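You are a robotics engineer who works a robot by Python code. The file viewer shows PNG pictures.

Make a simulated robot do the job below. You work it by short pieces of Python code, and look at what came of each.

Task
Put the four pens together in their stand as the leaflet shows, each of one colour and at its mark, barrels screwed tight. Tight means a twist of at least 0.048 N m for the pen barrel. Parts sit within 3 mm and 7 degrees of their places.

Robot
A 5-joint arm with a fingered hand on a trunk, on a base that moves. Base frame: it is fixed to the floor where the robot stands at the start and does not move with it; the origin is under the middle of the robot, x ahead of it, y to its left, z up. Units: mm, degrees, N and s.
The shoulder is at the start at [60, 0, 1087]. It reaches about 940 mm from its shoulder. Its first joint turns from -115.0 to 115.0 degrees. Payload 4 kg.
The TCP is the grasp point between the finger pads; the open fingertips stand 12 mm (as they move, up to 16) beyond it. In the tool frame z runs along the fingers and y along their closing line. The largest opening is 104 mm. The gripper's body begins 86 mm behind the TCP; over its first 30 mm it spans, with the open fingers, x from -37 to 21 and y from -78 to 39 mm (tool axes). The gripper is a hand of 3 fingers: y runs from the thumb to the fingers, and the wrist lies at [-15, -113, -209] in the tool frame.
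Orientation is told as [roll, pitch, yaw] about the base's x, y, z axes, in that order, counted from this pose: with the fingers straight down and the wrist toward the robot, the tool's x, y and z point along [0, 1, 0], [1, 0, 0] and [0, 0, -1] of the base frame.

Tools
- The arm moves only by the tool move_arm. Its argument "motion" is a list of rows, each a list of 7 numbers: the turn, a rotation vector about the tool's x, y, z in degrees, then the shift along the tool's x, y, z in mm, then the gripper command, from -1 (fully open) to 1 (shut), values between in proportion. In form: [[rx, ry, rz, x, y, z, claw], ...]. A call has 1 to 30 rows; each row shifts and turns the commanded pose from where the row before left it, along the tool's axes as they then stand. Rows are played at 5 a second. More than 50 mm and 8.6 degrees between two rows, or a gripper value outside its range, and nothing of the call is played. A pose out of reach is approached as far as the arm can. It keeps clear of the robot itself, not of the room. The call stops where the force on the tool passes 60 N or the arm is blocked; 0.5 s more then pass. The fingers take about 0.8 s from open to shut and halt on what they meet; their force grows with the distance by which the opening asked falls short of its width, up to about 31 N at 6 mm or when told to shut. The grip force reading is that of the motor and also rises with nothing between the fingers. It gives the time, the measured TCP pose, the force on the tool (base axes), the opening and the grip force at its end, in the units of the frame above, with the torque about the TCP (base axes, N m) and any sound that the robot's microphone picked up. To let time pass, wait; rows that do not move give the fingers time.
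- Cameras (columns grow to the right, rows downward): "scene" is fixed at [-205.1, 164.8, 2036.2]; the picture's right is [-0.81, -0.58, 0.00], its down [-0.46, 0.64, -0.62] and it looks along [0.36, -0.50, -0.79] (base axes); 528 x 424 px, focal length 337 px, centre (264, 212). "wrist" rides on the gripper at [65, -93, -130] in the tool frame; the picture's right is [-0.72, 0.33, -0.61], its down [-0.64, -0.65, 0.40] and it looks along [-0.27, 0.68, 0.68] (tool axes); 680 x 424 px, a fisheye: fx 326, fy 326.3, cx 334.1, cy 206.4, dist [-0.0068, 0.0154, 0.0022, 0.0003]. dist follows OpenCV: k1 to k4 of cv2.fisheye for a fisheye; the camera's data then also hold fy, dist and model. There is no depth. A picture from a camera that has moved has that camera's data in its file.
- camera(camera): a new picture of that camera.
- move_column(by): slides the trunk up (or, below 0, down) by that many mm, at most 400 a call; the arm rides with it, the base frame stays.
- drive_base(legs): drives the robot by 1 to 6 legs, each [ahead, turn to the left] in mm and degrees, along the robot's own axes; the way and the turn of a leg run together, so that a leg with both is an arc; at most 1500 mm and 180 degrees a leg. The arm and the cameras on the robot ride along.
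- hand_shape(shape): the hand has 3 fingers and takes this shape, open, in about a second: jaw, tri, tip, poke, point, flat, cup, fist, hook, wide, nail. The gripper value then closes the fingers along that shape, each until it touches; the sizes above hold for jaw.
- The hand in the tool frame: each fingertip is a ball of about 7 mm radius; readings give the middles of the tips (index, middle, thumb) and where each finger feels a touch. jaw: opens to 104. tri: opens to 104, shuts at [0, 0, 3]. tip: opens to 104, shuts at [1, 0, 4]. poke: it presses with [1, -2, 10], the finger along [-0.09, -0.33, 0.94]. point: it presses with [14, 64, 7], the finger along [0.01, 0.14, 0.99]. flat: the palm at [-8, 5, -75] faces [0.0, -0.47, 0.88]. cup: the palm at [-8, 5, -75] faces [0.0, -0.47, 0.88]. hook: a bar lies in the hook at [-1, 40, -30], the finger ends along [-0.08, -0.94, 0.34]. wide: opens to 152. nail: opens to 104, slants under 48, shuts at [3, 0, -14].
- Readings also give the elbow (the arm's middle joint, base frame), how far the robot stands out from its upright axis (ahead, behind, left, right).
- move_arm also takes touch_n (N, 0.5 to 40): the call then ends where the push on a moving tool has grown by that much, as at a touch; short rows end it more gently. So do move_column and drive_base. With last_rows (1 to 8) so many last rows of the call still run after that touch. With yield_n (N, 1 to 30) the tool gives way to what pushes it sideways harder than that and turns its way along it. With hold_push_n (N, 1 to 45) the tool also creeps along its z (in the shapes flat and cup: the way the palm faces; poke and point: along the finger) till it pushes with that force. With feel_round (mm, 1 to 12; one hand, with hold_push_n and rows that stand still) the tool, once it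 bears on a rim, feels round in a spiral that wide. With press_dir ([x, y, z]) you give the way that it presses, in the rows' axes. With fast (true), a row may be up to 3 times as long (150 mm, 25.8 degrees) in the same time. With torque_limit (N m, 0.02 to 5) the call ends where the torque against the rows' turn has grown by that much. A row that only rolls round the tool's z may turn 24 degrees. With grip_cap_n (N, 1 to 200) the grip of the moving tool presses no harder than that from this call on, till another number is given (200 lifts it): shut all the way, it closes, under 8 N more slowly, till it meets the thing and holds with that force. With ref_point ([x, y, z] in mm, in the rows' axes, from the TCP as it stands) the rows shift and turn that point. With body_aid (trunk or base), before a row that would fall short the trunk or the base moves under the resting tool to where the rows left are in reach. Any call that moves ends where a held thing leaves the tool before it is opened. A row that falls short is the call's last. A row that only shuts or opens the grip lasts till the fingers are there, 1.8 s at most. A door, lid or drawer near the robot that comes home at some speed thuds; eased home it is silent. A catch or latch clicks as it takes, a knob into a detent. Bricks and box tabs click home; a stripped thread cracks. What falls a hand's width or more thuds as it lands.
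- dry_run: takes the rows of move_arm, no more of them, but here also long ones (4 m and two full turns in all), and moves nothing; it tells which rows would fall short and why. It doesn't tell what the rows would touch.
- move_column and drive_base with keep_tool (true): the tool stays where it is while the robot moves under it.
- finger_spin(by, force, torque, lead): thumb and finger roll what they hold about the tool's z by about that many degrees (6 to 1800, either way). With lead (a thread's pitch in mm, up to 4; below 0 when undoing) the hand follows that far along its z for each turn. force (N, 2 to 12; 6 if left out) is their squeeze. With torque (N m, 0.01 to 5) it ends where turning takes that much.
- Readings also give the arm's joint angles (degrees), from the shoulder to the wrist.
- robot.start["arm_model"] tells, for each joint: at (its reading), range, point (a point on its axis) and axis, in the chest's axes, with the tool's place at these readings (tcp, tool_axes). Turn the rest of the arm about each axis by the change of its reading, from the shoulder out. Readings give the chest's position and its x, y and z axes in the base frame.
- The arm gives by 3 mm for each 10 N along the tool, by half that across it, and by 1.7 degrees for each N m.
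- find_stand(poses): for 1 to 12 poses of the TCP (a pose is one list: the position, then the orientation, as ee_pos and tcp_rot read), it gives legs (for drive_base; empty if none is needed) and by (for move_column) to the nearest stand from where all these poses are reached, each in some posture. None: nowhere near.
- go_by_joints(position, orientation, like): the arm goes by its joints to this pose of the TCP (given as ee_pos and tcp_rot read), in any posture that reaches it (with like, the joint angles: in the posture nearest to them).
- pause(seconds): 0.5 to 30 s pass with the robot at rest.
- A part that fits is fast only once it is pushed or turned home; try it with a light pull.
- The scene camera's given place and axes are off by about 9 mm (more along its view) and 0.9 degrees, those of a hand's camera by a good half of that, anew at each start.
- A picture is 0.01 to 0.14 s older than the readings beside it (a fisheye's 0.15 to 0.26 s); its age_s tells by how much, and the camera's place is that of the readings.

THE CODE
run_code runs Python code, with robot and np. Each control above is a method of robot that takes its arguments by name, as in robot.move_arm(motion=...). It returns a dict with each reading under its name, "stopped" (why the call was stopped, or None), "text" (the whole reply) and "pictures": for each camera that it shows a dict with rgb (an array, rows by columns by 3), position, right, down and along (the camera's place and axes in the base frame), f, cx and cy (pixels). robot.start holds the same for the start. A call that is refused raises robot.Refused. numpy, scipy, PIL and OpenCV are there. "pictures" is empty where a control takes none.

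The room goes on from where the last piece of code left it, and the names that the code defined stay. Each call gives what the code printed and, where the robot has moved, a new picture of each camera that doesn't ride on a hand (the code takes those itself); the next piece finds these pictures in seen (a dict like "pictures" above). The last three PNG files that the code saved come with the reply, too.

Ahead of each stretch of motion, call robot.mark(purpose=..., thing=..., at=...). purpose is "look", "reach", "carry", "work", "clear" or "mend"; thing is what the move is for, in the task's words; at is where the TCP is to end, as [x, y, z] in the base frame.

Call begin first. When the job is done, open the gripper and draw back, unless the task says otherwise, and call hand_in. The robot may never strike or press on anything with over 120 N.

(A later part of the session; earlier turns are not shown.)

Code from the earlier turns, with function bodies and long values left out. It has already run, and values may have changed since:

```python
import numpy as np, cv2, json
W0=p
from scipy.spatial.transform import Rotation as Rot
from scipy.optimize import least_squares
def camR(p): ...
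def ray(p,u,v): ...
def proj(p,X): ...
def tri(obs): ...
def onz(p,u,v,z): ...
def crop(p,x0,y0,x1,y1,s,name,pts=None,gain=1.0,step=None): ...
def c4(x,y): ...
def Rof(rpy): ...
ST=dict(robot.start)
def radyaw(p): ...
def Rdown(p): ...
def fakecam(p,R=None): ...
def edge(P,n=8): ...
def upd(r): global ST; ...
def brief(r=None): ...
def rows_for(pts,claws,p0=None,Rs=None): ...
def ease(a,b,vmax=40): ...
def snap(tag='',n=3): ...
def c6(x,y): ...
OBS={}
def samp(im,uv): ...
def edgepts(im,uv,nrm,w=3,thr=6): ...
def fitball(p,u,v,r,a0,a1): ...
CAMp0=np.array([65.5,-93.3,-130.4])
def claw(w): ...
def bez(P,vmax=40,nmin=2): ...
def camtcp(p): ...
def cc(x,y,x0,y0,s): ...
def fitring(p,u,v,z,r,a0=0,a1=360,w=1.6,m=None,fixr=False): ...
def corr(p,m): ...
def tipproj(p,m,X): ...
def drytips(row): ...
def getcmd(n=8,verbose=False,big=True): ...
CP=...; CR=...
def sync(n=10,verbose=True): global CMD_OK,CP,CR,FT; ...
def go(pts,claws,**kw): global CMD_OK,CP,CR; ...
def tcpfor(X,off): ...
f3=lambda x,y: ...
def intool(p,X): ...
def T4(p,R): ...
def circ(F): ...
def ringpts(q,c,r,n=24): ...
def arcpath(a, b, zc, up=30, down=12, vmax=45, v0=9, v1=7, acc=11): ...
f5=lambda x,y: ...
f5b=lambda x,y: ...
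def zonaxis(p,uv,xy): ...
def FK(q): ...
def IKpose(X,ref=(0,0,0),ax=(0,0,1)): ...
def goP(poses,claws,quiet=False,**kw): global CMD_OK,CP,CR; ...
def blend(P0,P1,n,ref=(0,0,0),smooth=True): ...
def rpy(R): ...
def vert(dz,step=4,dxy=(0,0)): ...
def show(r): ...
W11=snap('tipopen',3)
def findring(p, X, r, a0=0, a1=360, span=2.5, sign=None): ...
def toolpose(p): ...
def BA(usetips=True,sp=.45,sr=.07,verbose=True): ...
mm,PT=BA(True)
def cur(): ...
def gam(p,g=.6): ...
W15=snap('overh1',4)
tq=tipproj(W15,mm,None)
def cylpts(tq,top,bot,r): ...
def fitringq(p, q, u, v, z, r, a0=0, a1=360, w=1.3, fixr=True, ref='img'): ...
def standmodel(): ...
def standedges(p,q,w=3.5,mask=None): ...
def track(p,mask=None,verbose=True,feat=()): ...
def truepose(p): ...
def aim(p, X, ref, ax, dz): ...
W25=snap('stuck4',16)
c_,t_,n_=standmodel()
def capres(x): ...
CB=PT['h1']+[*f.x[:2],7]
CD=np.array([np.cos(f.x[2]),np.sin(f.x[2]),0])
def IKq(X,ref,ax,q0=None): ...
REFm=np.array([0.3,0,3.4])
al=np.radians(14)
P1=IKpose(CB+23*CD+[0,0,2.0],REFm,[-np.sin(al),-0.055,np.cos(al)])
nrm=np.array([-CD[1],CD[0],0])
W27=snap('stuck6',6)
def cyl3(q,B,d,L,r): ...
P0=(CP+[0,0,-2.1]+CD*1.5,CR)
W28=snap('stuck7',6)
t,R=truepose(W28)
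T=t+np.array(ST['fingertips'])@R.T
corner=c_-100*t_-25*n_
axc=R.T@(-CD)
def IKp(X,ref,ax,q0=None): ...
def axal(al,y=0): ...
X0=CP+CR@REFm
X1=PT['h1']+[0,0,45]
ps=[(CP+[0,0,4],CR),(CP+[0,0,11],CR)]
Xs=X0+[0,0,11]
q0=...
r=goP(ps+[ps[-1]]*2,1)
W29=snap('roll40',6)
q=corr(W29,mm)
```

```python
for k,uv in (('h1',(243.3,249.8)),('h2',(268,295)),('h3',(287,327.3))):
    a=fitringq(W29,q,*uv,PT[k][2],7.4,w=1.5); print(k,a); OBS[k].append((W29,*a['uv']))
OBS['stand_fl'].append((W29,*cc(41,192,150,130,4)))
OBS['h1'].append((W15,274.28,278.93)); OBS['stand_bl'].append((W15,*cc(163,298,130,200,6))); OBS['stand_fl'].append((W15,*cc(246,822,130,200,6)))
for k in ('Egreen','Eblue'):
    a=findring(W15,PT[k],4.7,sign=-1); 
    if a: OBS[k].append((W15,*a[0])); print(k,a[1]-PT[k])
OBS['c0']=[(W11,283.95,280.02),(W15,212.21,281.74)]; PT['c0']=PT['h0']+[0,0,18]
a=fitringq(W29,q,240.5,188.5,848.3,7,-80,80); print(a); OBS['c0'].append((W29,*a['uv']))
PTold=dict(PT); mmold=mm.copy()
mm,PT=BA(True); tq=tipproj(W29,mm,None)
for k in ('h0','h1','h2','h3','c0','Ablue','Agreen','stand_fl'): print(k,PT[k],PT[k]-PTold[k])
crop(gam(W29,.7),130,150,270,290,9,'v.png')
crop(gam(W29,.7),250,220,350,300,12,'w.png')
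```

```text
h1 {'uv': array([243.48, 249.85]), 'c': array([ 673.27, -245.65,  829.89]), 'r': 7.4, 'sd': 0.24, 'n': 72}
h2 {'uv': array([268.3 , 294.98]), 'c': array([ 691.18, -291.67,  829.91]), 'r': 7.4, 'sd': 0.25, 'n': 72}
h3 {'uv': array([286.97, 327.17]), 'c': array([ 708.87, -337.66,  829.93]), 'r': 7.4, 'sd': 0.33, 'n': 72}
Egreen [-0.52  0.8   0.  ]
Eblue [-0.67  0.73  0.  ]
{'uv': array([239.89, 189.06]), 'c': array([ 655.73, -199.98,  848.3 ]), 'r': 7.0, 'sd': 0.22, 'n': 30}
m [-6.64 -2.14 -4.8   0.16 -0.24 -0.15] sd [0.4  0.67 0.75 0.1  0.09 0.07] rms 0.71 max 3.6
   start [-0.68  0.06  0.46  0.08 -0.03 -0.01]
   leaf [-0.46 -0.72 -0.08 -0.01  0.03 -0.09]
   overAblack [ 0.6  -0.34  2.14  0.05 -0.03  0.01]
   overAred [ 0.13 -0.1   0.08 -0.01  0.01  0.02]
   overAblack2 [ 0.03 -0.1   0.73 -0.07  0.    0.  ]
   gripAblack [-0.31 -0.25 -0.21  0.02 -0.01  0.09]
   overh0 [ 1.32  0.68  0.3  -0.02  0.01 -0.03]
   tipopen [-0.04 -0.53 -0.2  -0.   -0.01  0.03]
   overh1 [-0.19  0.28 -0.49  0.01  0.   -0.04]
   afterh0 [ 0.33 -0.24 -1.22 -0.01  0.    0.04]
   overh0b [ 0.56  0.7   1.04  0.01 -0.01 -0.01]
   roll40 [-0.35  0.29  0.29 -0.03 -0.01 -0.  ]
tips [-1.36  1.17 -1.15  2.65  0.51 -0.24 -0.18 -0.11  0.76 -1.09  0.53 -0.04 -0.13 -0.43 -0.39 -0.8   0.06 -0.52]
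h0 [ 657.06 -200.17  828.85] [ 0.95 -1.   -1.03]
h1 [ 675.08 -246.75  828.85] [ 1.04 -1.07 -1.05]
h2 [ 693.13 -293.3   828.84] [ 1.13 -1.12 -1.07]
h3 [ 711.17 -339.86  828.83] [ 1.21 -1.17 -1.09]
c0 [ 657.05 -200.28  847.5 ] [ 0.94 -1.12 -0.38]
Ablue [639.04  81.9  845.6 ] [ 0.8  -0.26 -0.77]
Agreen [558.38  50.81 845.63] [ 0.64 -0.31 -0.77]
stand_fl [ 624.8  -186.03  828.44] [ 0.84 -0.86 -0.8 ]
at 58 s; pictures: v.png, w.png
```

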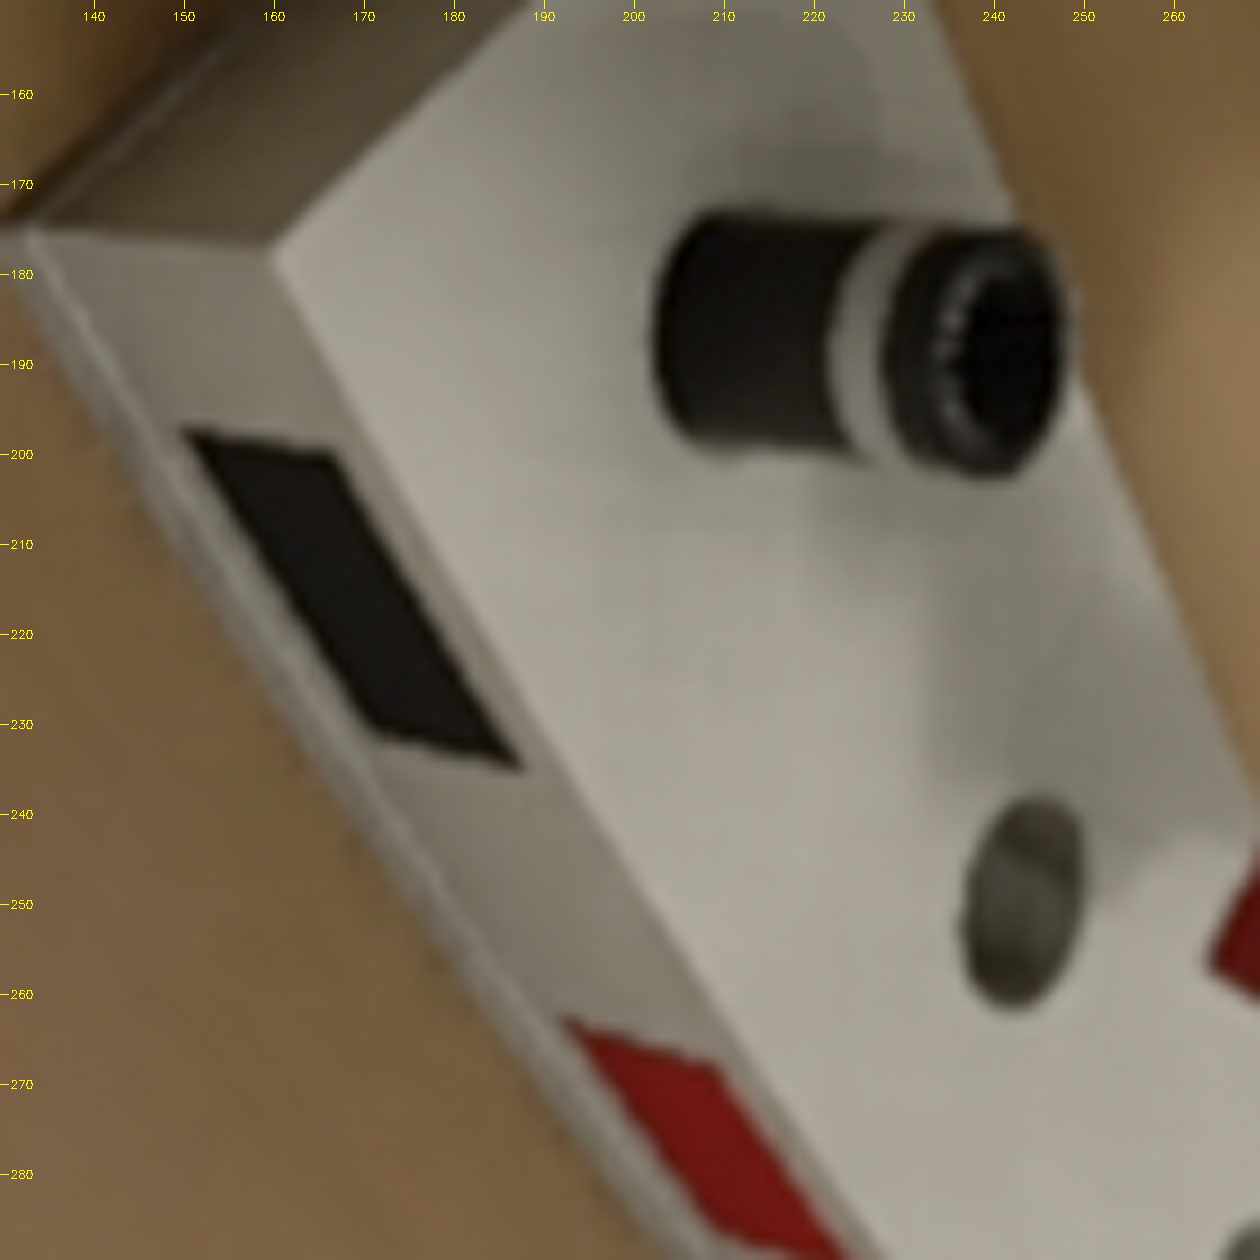

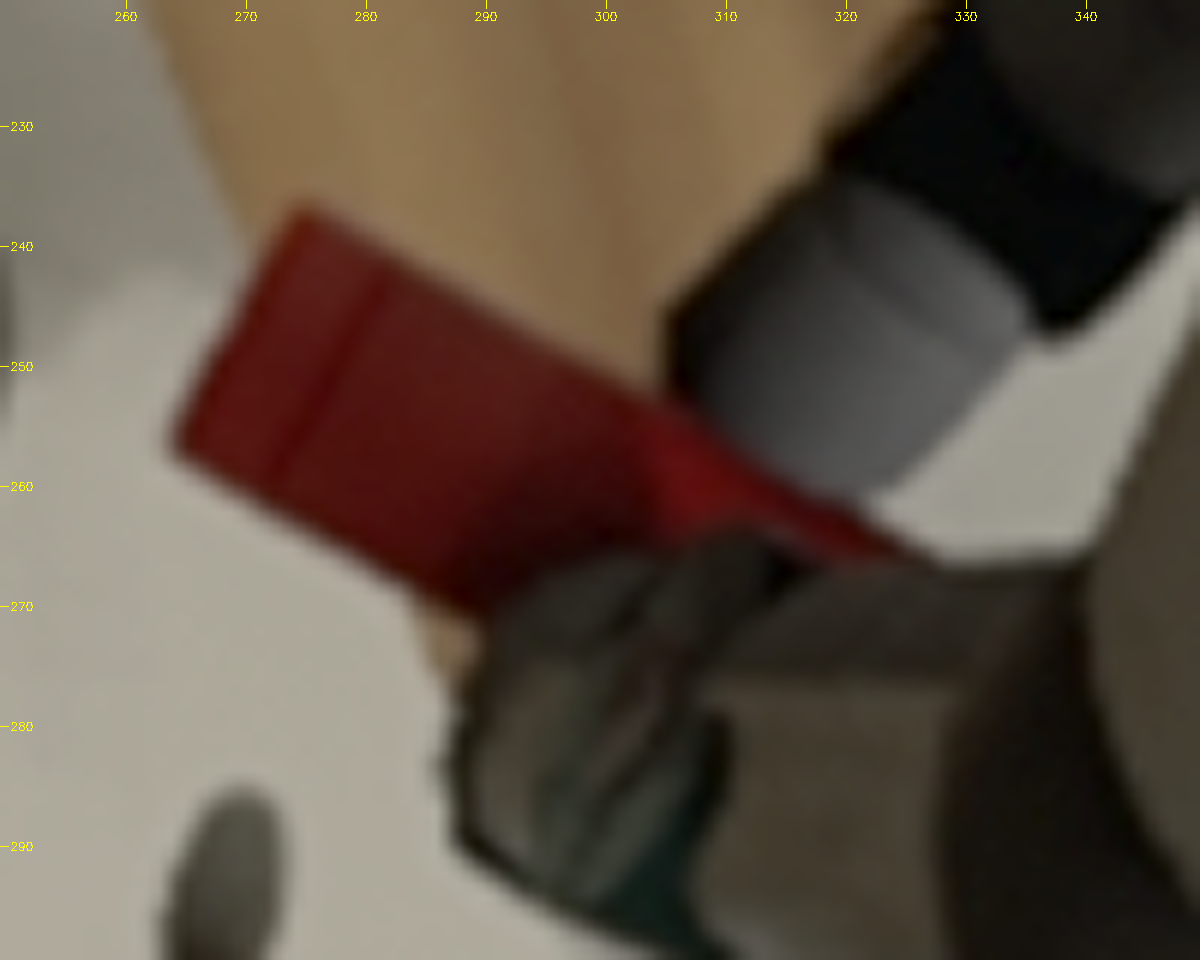

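```python
q=corr(W29,mm); c_,t_,n_=standmodel(); corner=c_-100*t_-25*n_
print('block bottom',zonaxis(W29,(132.5,175.3),corner),'top',zonaxis(W29,(159.7,177.7),corner))
o=q['position']; e=(o-PT['h0'])*[1,1,0]; e/=np.linalg.norm(e)
for nm,uv in (('base',(202.3,187)),('band lo',(221.8,188.6)),('band hi',(227.8,189)),('top',(234,189.3))): print(nm,zonaxis(W29,uv,PT['h0']+7*e))
def linepts(p,a,b,n=12,w=2):
    a=np.array(a,float);b=np.array(b,float);d=(b-a)/np.linalg.norm(b-a)
    return edgepts(p['rgb'],np.linspace(a,b,n),np.tile([-d[1],d[0]],(n,1)),w,2)[0]
def silres(q,E,B,d,r):
    out=[]
    for e in E:
        o,v=ray(q,*e); nn=np.cross(v,d); nn/=np.linalg.norm(nn); out.append(abs((B-o)@nn)-r)
    return np.array(out)
track(W28); q28=corr(W28,mm); E=np.vstack([linepts(W28,(283,241),(303,251.5)),linepts(W28,(273,263),(288,271))])
def res(x):
    B=PT['h1']+[x[0],x[1],7]; d=np.array([np.cos(x[2]),np.sin(x[2]),0]); return np.r_[silres(q28,E,B,d,x[3]),(onz(q28,269.6,248,B[2])-B)[:2]]
f=least_squares(res,[0,3,-2.2,7],loss='soft_l1',f_scale=.2); print(f.x,f.fun.std()); t,R=truepose(W28)
B28=R.T@(PT['h1']+[*f.x[:2],7]-t); d28=R.T@[np.cos(f.x[2]),np.sin(f.x[2]),0]; print(B28,d28,B28+24*d28)
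E=np.vstack([linepts(W29,(283,240.5),(303,251.5)),linepts(W29,(272,262),(287,270)),linepts(W29,(322,263),(326,265.5),4)])
def res(x):
    B=x[:3]; d=x[3:6]/np.linalg.norm(x[3:6]); o,v=ray(tq,269,246.7)
    mid=B+d*((np.array([1,-2.2,3.4])-B)@d)
    return np.r_[silres(tq,E,B,d,x[6])/.2,np.cross(B-o,v)/.3,(B-B28)/1.2,(d-d28)/.04,(mid[1]+2.2)/.6,np.linalg.norm(x[3:6])-1]
f=least_squares(res,np.r_[B28,d28,7],loss='soft_l1'); B29=f.x[:3]; d29=f.x[3:6]/np.linalg.norm(f.x[3:6]); print(B29,d29,f.x[6],B29+24*d29)
```

```text
block bottom (np.float64(806.7138581317337), np.float64(0.27013338397220005)) top (np.float64(828.8763351325742), np.float64(0.29054258599168375))
base (np.float64(828.7274908369697), np.float64(1.0404296498936687))
band lo (np.float64(841.8814864336043), np.float64(0.8243880746580866))
band hi (np.float64(845.6518303480269), np.float64(0.7174431033470131))
top (np.float64(849.4224080216188), np.float64(0.5570531701890732))
track dp [ 0.18 -0.32 -0.02  0.01  0.01 -0.05] sd [0.13 0.06 0.29] {'back': (81, -0.0), 'front': (25, 0.01), 'left': (23, 0.03)}
[-0.32  4.84 -2.23  6.42] 0.08076202414407169
[22.83 -4.63 11.42] [-0.97  0.08 -0.24] [-0.41 -2.67  5.75]
[23.31 -4.08 11.98] [-0.98  0.06 -0.21] 6.636731650249449 [-0.1  -2.54  6.92]
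at 58 s; pictures: none, as the robot has not moved
```

```python
refc=B29.copy(); ps=[]; q0=None; Xs=CP+CR@REFm
axf=np.array(axal(75,-0.06)); Pf,qf=IKp(PT['h1']+[0,0,7],refc,axf); Xf=Pf[0]+Pf[1]@REFm; print(qf,Xf)
for s in np.linspace(0,1,10)[1:]:
    k=s*s*(3-2*s); P,q0=IKp(Xs+(Xf-Xs)*k**1.5,REFm,axal(40+35*(.5*k+.5*s),-0.06*k),q0); ps.append(P)
for P in ps[-1:]:
    print('black cap in tool',P[1].T@(PT['h0']+[0,0,20.5]-P[0]),'cam',P[0]+P[1]@(CAMp0+mm[:3]),'end z',[round((a+b@refc)[2],1) for a,b in ps])
r=goP(ps+[ps[-1]]*2,1); show(r)
W30=snap('roll75',6); q=corr(W30,mm)
crop(gam(W30,.7),150,100,420,380,4,'v.png',pts=np.vstack([proj(q,list(PT.values())),proj(tq,ST['fingertips'])]))
crop(gam(W30,.7),220,200,340,300,11,'w.png',pts=np.vstack([ringpts(q,PT['h1'],7.4,12),proj(tq,refc)]))
```

```text
[ 18.72  54.16 109.88 -64.23 -78.1 ] [ 676.02 -243.38  860.49]
black cap in tool [ 23.53   6.79 -38.61] cam [ 516.24 -169.05  834.12] end z [np.float64(852.9), np.float64(851.7), np.float64(849.7), np.float64(847.1), np.float64(844.1), np.float64(841.1), np.float64(838.4), np.float64(836.5), np.float64(835.8)]
t 60.5 pos [674.6, -240.9, 861.9] rot [-74.9, -3.6, 32.8] F [-0.6, -0.6, -0.2] T [0.01, -0.01, -0.02] w 7.9 ff 8.6 stop None
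    mean force: [-0.18, 0.19, -0.16] | fingertips: [[0.7, 7.8, 3.9], [-8.2, -2.2, -58.0], [1.0, -13.3, 3.2]] | touch: [[1.1, 4.1, 5.4], -, [0.5, -8.0, 5.2]]
at 61 s; pictures: scene, v.png, w.png
```

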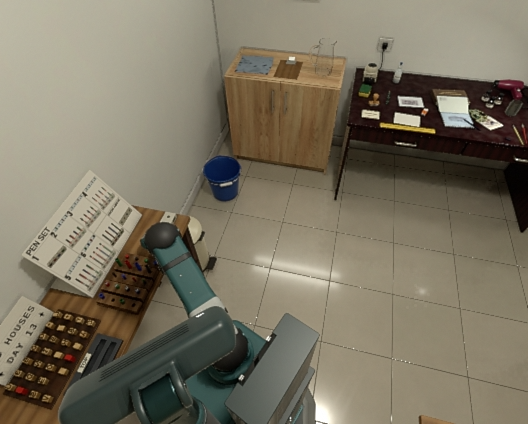

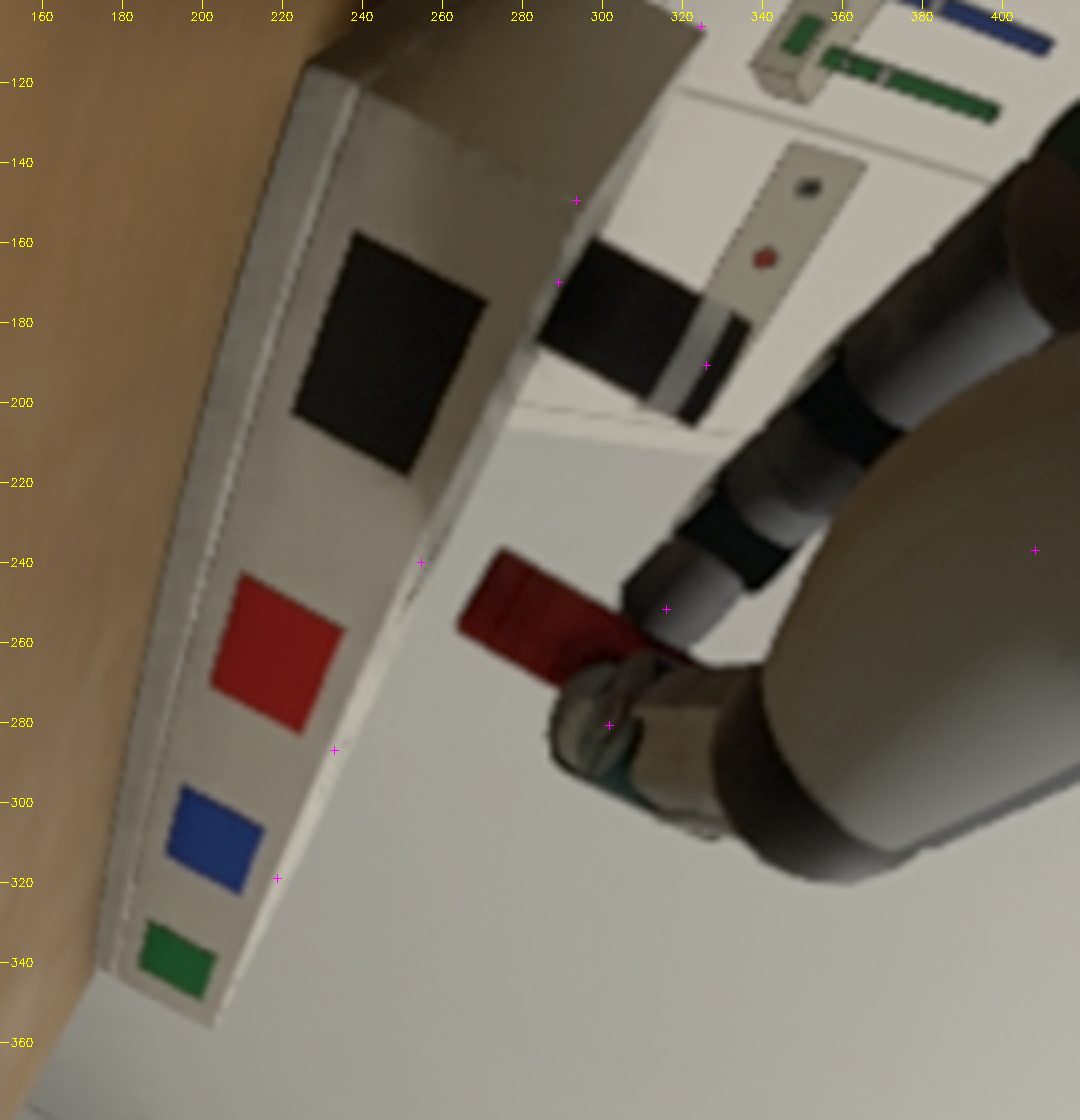

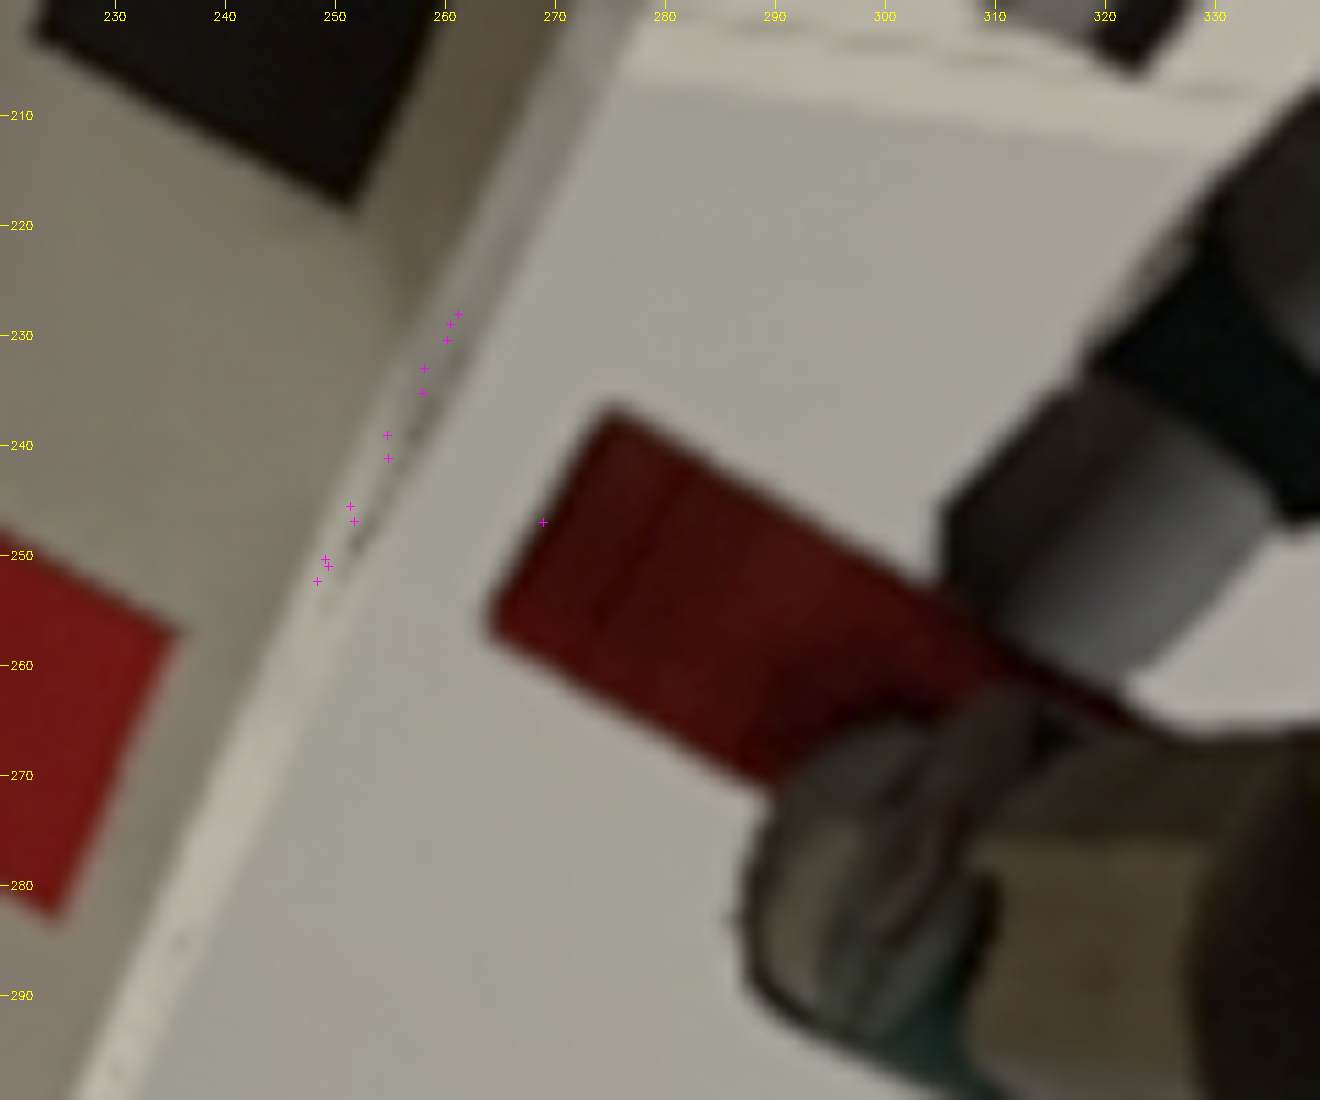

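```python
crop(gam(W30,.6),265,95,345,215,10,'v.png')
crop(gam(W30,.6),165,315,245,370,12,'w.png')
E=np.vstack([linepts(W30,(301,160),(322,172.5)),linepts(W30,(287,186.5),(307,197.5))])
feat=[(c_-100*t_+25*n_,(325.6,107.6)),(c_+100*t_-25*n_,(203.3,356))]
Ef=np.vstack([linepts(W30,(286,160),(268,196),10,1.5),linepts(W30,(243,258),(208,343),16,1.5)])
def res(x):
    W30['dp']=x[:6]; q=corr(W30,mm)
    r=[silres(q,E,PT['h0'],np.array([0,0,1.]),x[6])/.25,x[:3]/.8,x[3:6]/.07]
    for X,uv in feat: r.append((proj(q,X)-uv)/.6)
    r.append((proj(q,PT['h1'])-[255.3,242.5])/1.0)
    return np.concatenate(r)
f=least_squares(res,np.r_[np.zeros(6),6.7],loss='soft_l1'); res(f.x); print(f.x,f.fun[-6:])
t,R=truepose(W30); print('end-hole',t+R@refc-PT['h1'],'axis',R@d29, 'cmd-true',CP-t)
print('black top',zonaxis(W30,(330,191.8),PT['h0']))
```

```text
[-0.69  0.42 -0.44  0.04  0.01 -0.    6.85] [ 1.72 -0.83 -2.31  0.06  0.15 -1.74]
end-hole [-0.01  0.53  7.99] axis [ 0.03 -0.04  1.  ] cmd-true [ 0.04 -0.44 -1.01]
black top (np.float64(848.9063432650073), np.float64(0.6044047961029624))
at 61 s; pictures: v.png, w.png
```

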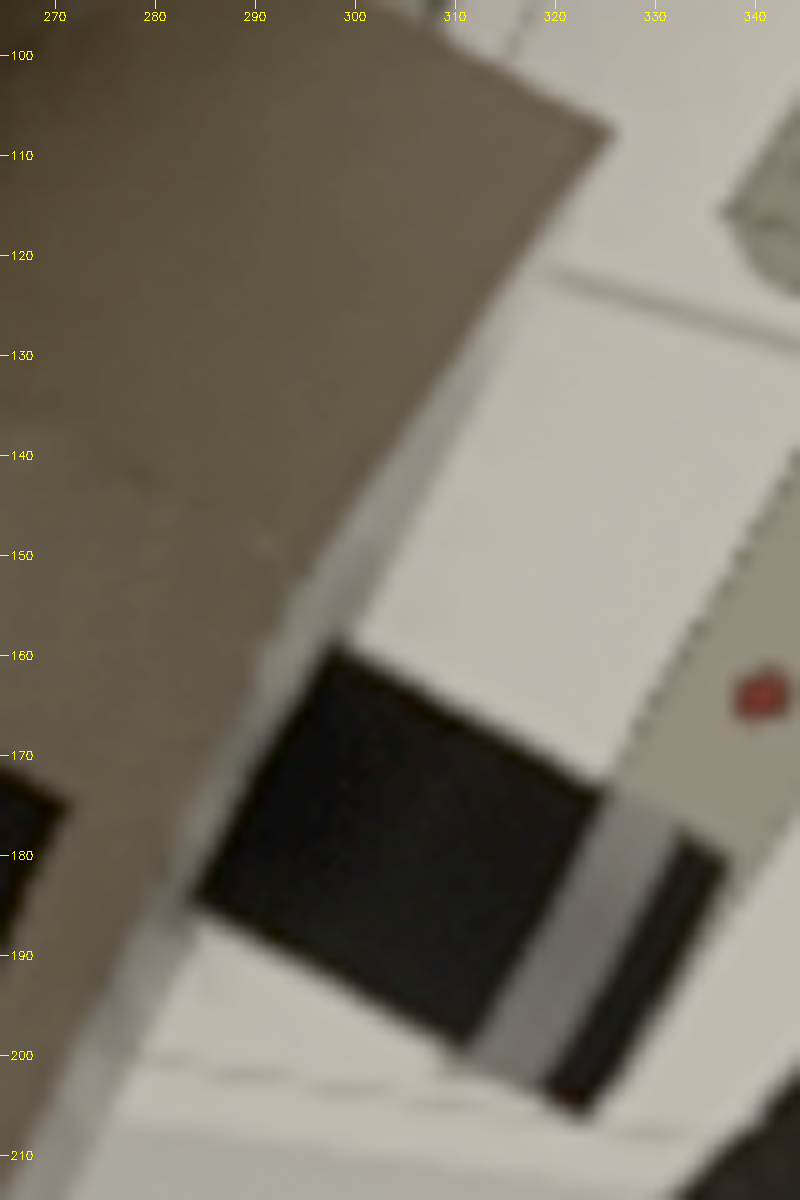

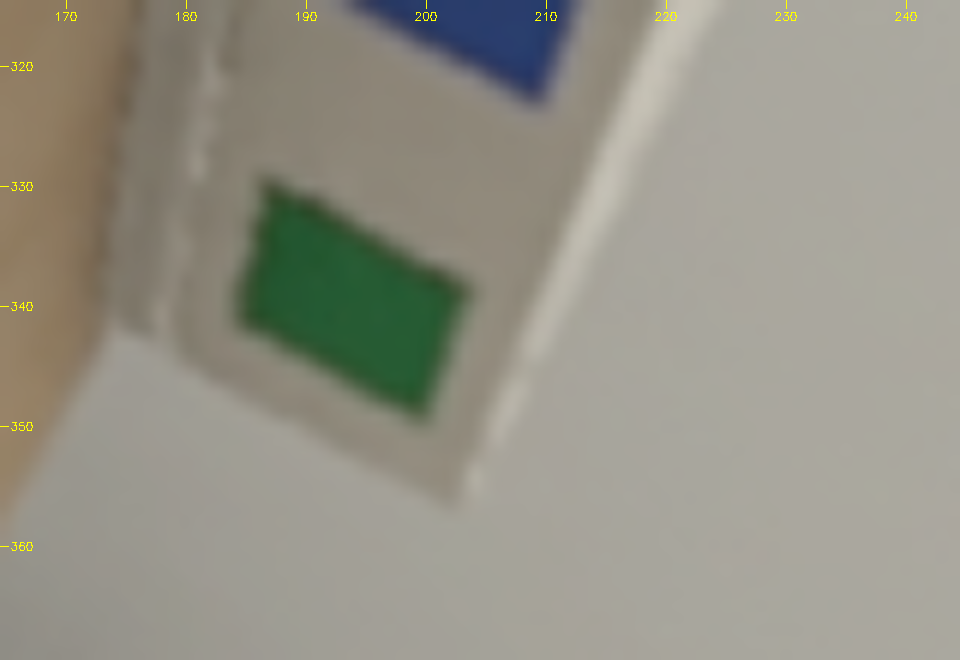

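```python
r=goP(vert(-16,2.7,(0,-.4)),1,touch_n=2.5); show(r)
W31=snap('roll75b',5); q=corr(W31,mm); t,R=truepose(W31); print('end-hole',t+R@refc-PT['h1'])
crop(gam(W31,.7),230,130,390,310,7,'w.png',pts=np.vstack([ringpts(q,PT['h1'],7.4,12),proj(tq,refc)]))
```

```text
t 62.0 pos [675.5, -241.8, 852.5] rot [-74.9, -3.6, 32.7] F [0.8, 0.2, 0.4] T [-0.02, 0.0, 0.0] w 7.9 ff 9.0 stop stopped in row 5: the force on the tool changed by as much as was asked; the commanded pose now lies on the row's line, as far along as the tool got
    fingertips: [[0.7, 7.8, 3.9], [-8.2, -2.2, -58.0], [1.0, -13.3, 3.2]] | touch: [[0.8, 3.8, 4.9], -, [1.1, -7.8, 4.1]] | stopped in row 5: the force on the tool changed by as much as was asked; the commanded pose now lies on the row's line, as far along as the tool got
end-hole [ 1.32 -0.63 -1.68]
at 62 s; pictures: scene, w.png
```

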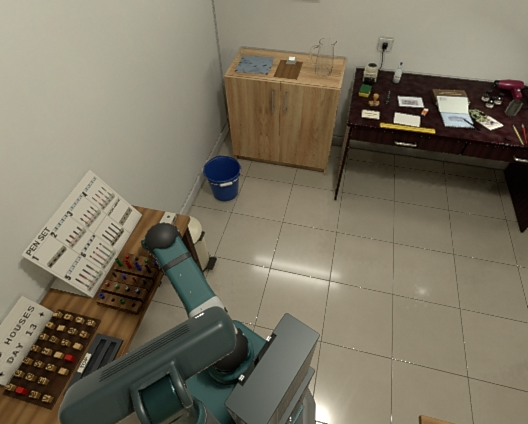

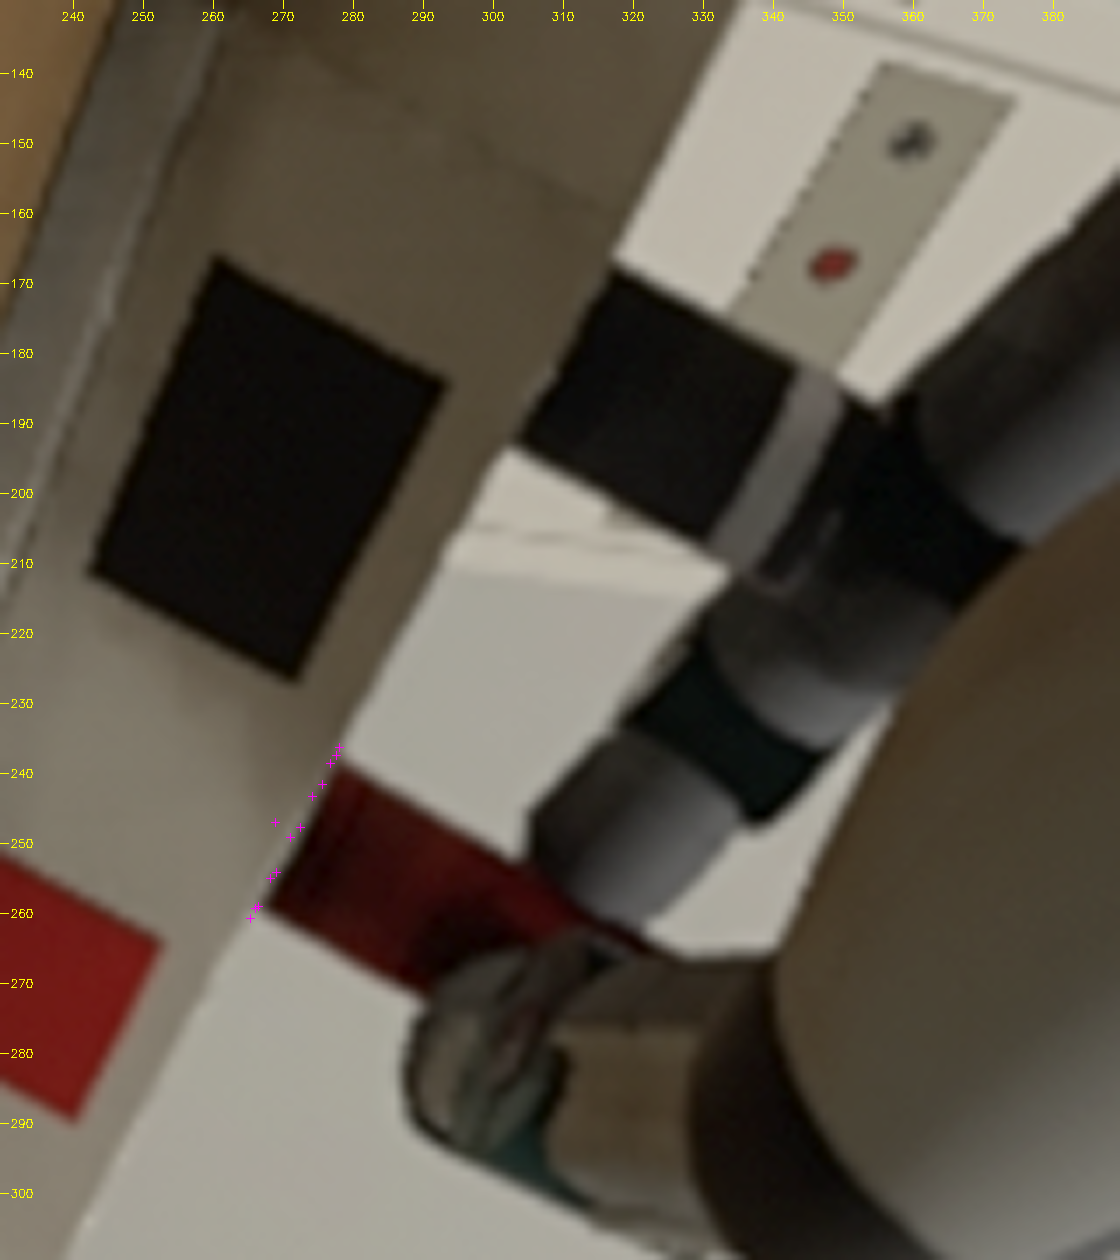

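```python
sync()
dn=(CR.T@np.array([0,0,-1.])).tolist()
r=goP([(CP,CR)]*4,1,hold_push_n=3,press_dir=dn); show(r)
W32=snap('roll75c',3); q=corr(W32,mm); t,R=truepose(W32); print('end-hole',t+R@refc-PT['h1'])
crop(gam(W32,.7),230,130,390,310,7,'w.png',pts=np.vstack([ringpts(q,PT['h1'],7.4,12),proj(tq,refc)]))
```

```text
cmd [ 674.09 -241.39  852.89] [-74.97  -3.43  32.83] tips [  1.01   8.09   4.18  -8.02  -2.83 -57.88   1.05 -12.86   3.03] rms 0.27
t 63.2 pos [674.3, -242.1, 850.2] rot [-74.8, -3.7, 32.6] F [-0.5, 0.0, 0.6] T [-0.02, 0.04, 0.01] w 7.9 ff 9.2 stop None
    mean force: [-0.38, 0.21, 0.18] | fingertips: [[0.7, 7.8, 3.9], [-8.2, -2.2, -58.0], [1.0, -13.3, 3.2]] | touch: [[0.7, 4.2, 4.6], -, [0.6, -8.2, 5.1]]
end-hole [ 0.43 -0.74 -5.22]
at 63 s; pictures: scene, w.png
```

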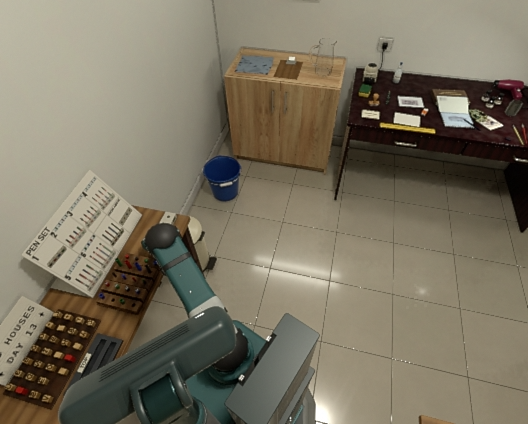

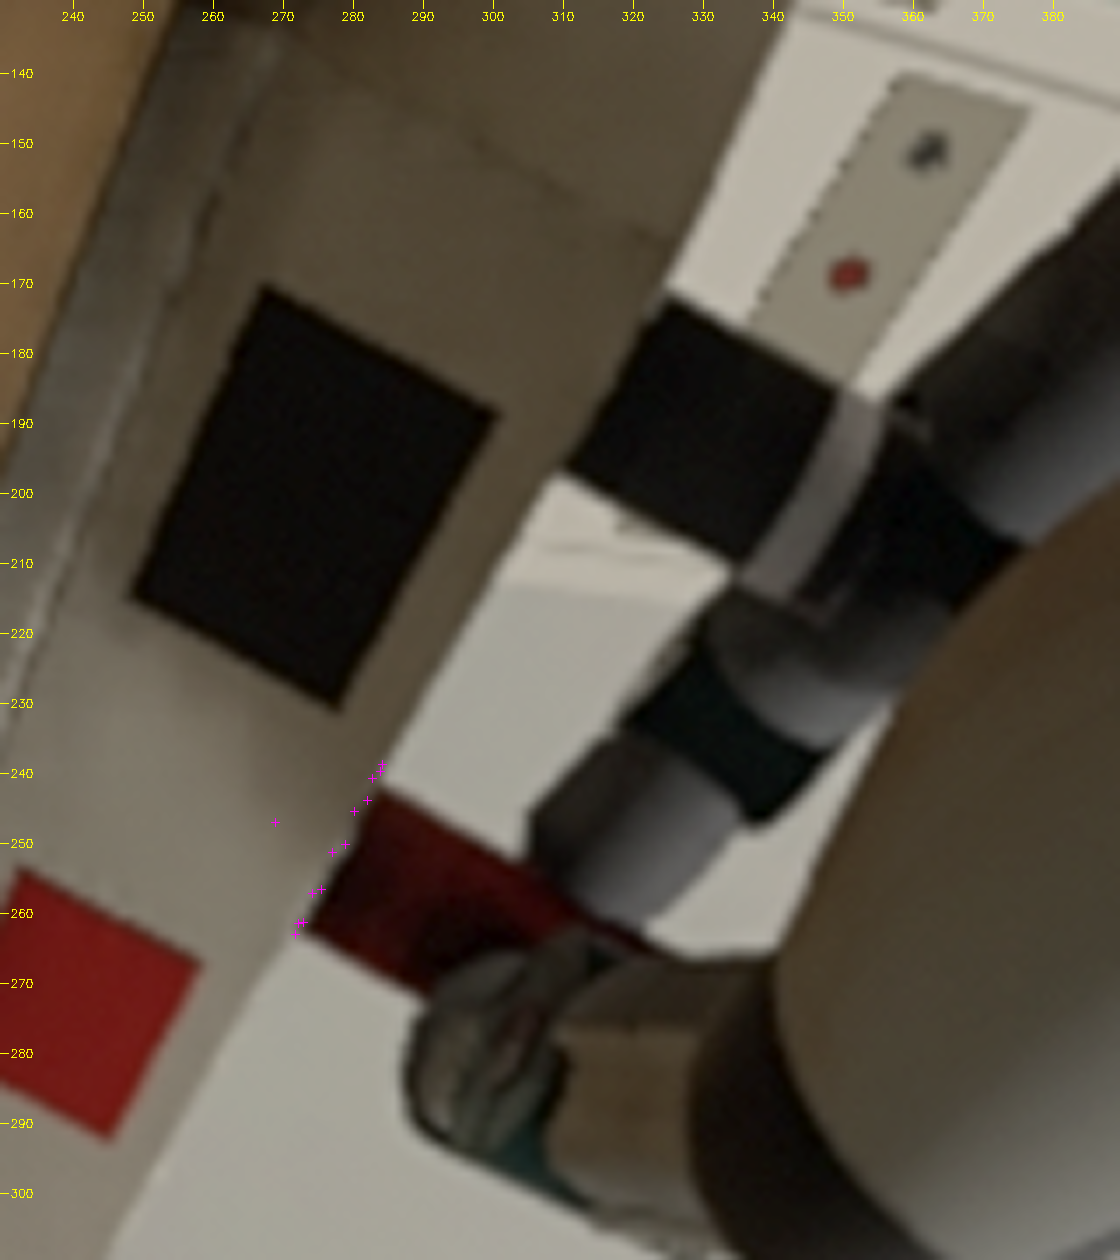

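```python
sync()
r=goP(vert(-5.5,1.9),1,touch_n=3.5); show(r)
W33=snap('roll75d',3); q=corr(W33,mm); t,R=truepose(W33); print('end-hole',t+R@refc-PT['h1'],'black cap in tool',R.T@(PT['h0']+[0,0,20]-t))
crop(gam(W33,.7),230,130,390,310,7,'w.png',pts=np.vstack([ringpts(q,PT['h1'],7.4,12),proj(tq,refc)]))
```

```text
cmd [ 674.55 -241.52  849.27] [-74.97  -3.44  32.83] tips [  0.88   8.09   3.99  -7.96  -2.94 -57.85   1.14 -13.09   3.12] rms 0.28
t 64.3 pos [674.3, -239.2, 847.1] rot [-74.7, -3.7, 32.9] F [-1.6, 5.0, 0.4] T [0.06, 0.0, 0.0] w 6.1 ff 5.3 stop stopped in row 3: the force on the tool changed by as much as was asked; the commanded pose now lies on the row's line, as far along as the tool got
    fingertips: [[1.7, 4.0, 3.6], [-8.0, -3.2, -56.4], [0.3, -8.0, 0.9]] | touch: [[0.9, 0.9, 6.8], -, [0.7, -3.8, 5.9]] | stopped in row 3: the force on the tool changed by as much as was asked; the commanded pose now lies on the row's line, as far along as the tool got
end-hole [-0.5   1.55 -7.17] black cap in tool [ 10.25   7.39 -40.67]
at 64 s; pictures: scene, w.png
```

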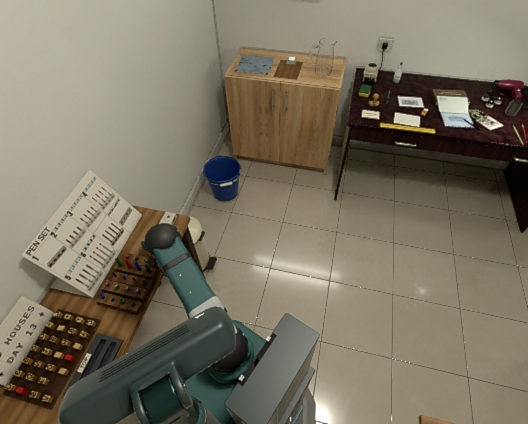

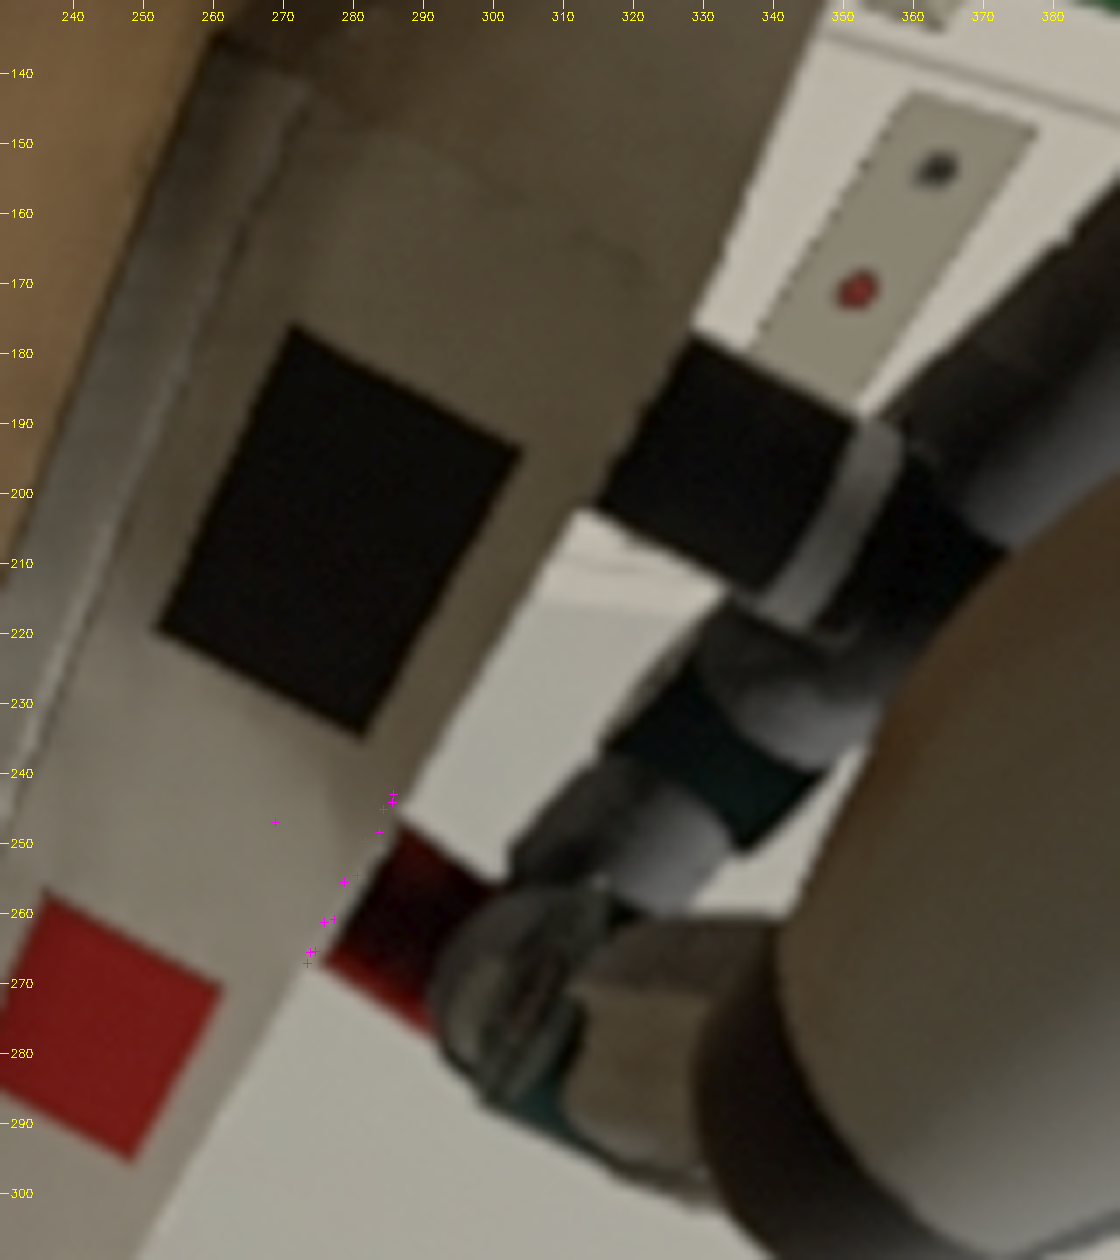

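```python
sync()
r=goP([(CP,CR)]*4,claw(24)); show(r)
W34=snap('roll75e',1); 
crop(gam(W34,.7),230,130,390,310,7,'w.png')
```

```text
cmd [ 674.59 -241.56  848.02] [-74.96  -3.44  32.83] tips [  2.02   3.95   2.94  -8.14  -2.92 -56.95   1.1   -7.87   0.92] rms 0.23
t 67.2 pos [672.6, -237.7, 847.9] rot [-74.7, -3.7, 32.9] F [-0.6, -0.8, 0.0] T [0.01, 0.01, 0.02] w 23.5 ff 0.1 stop None
    mean force: [0.03, 0.5, -0.03] | fingertips: [[0.0, 19.2, 4.2], [-9.3, -4.3, -47.1], [0.1, -20.2, 2.5]]
at 67 s; pictures: scene, w.png
```

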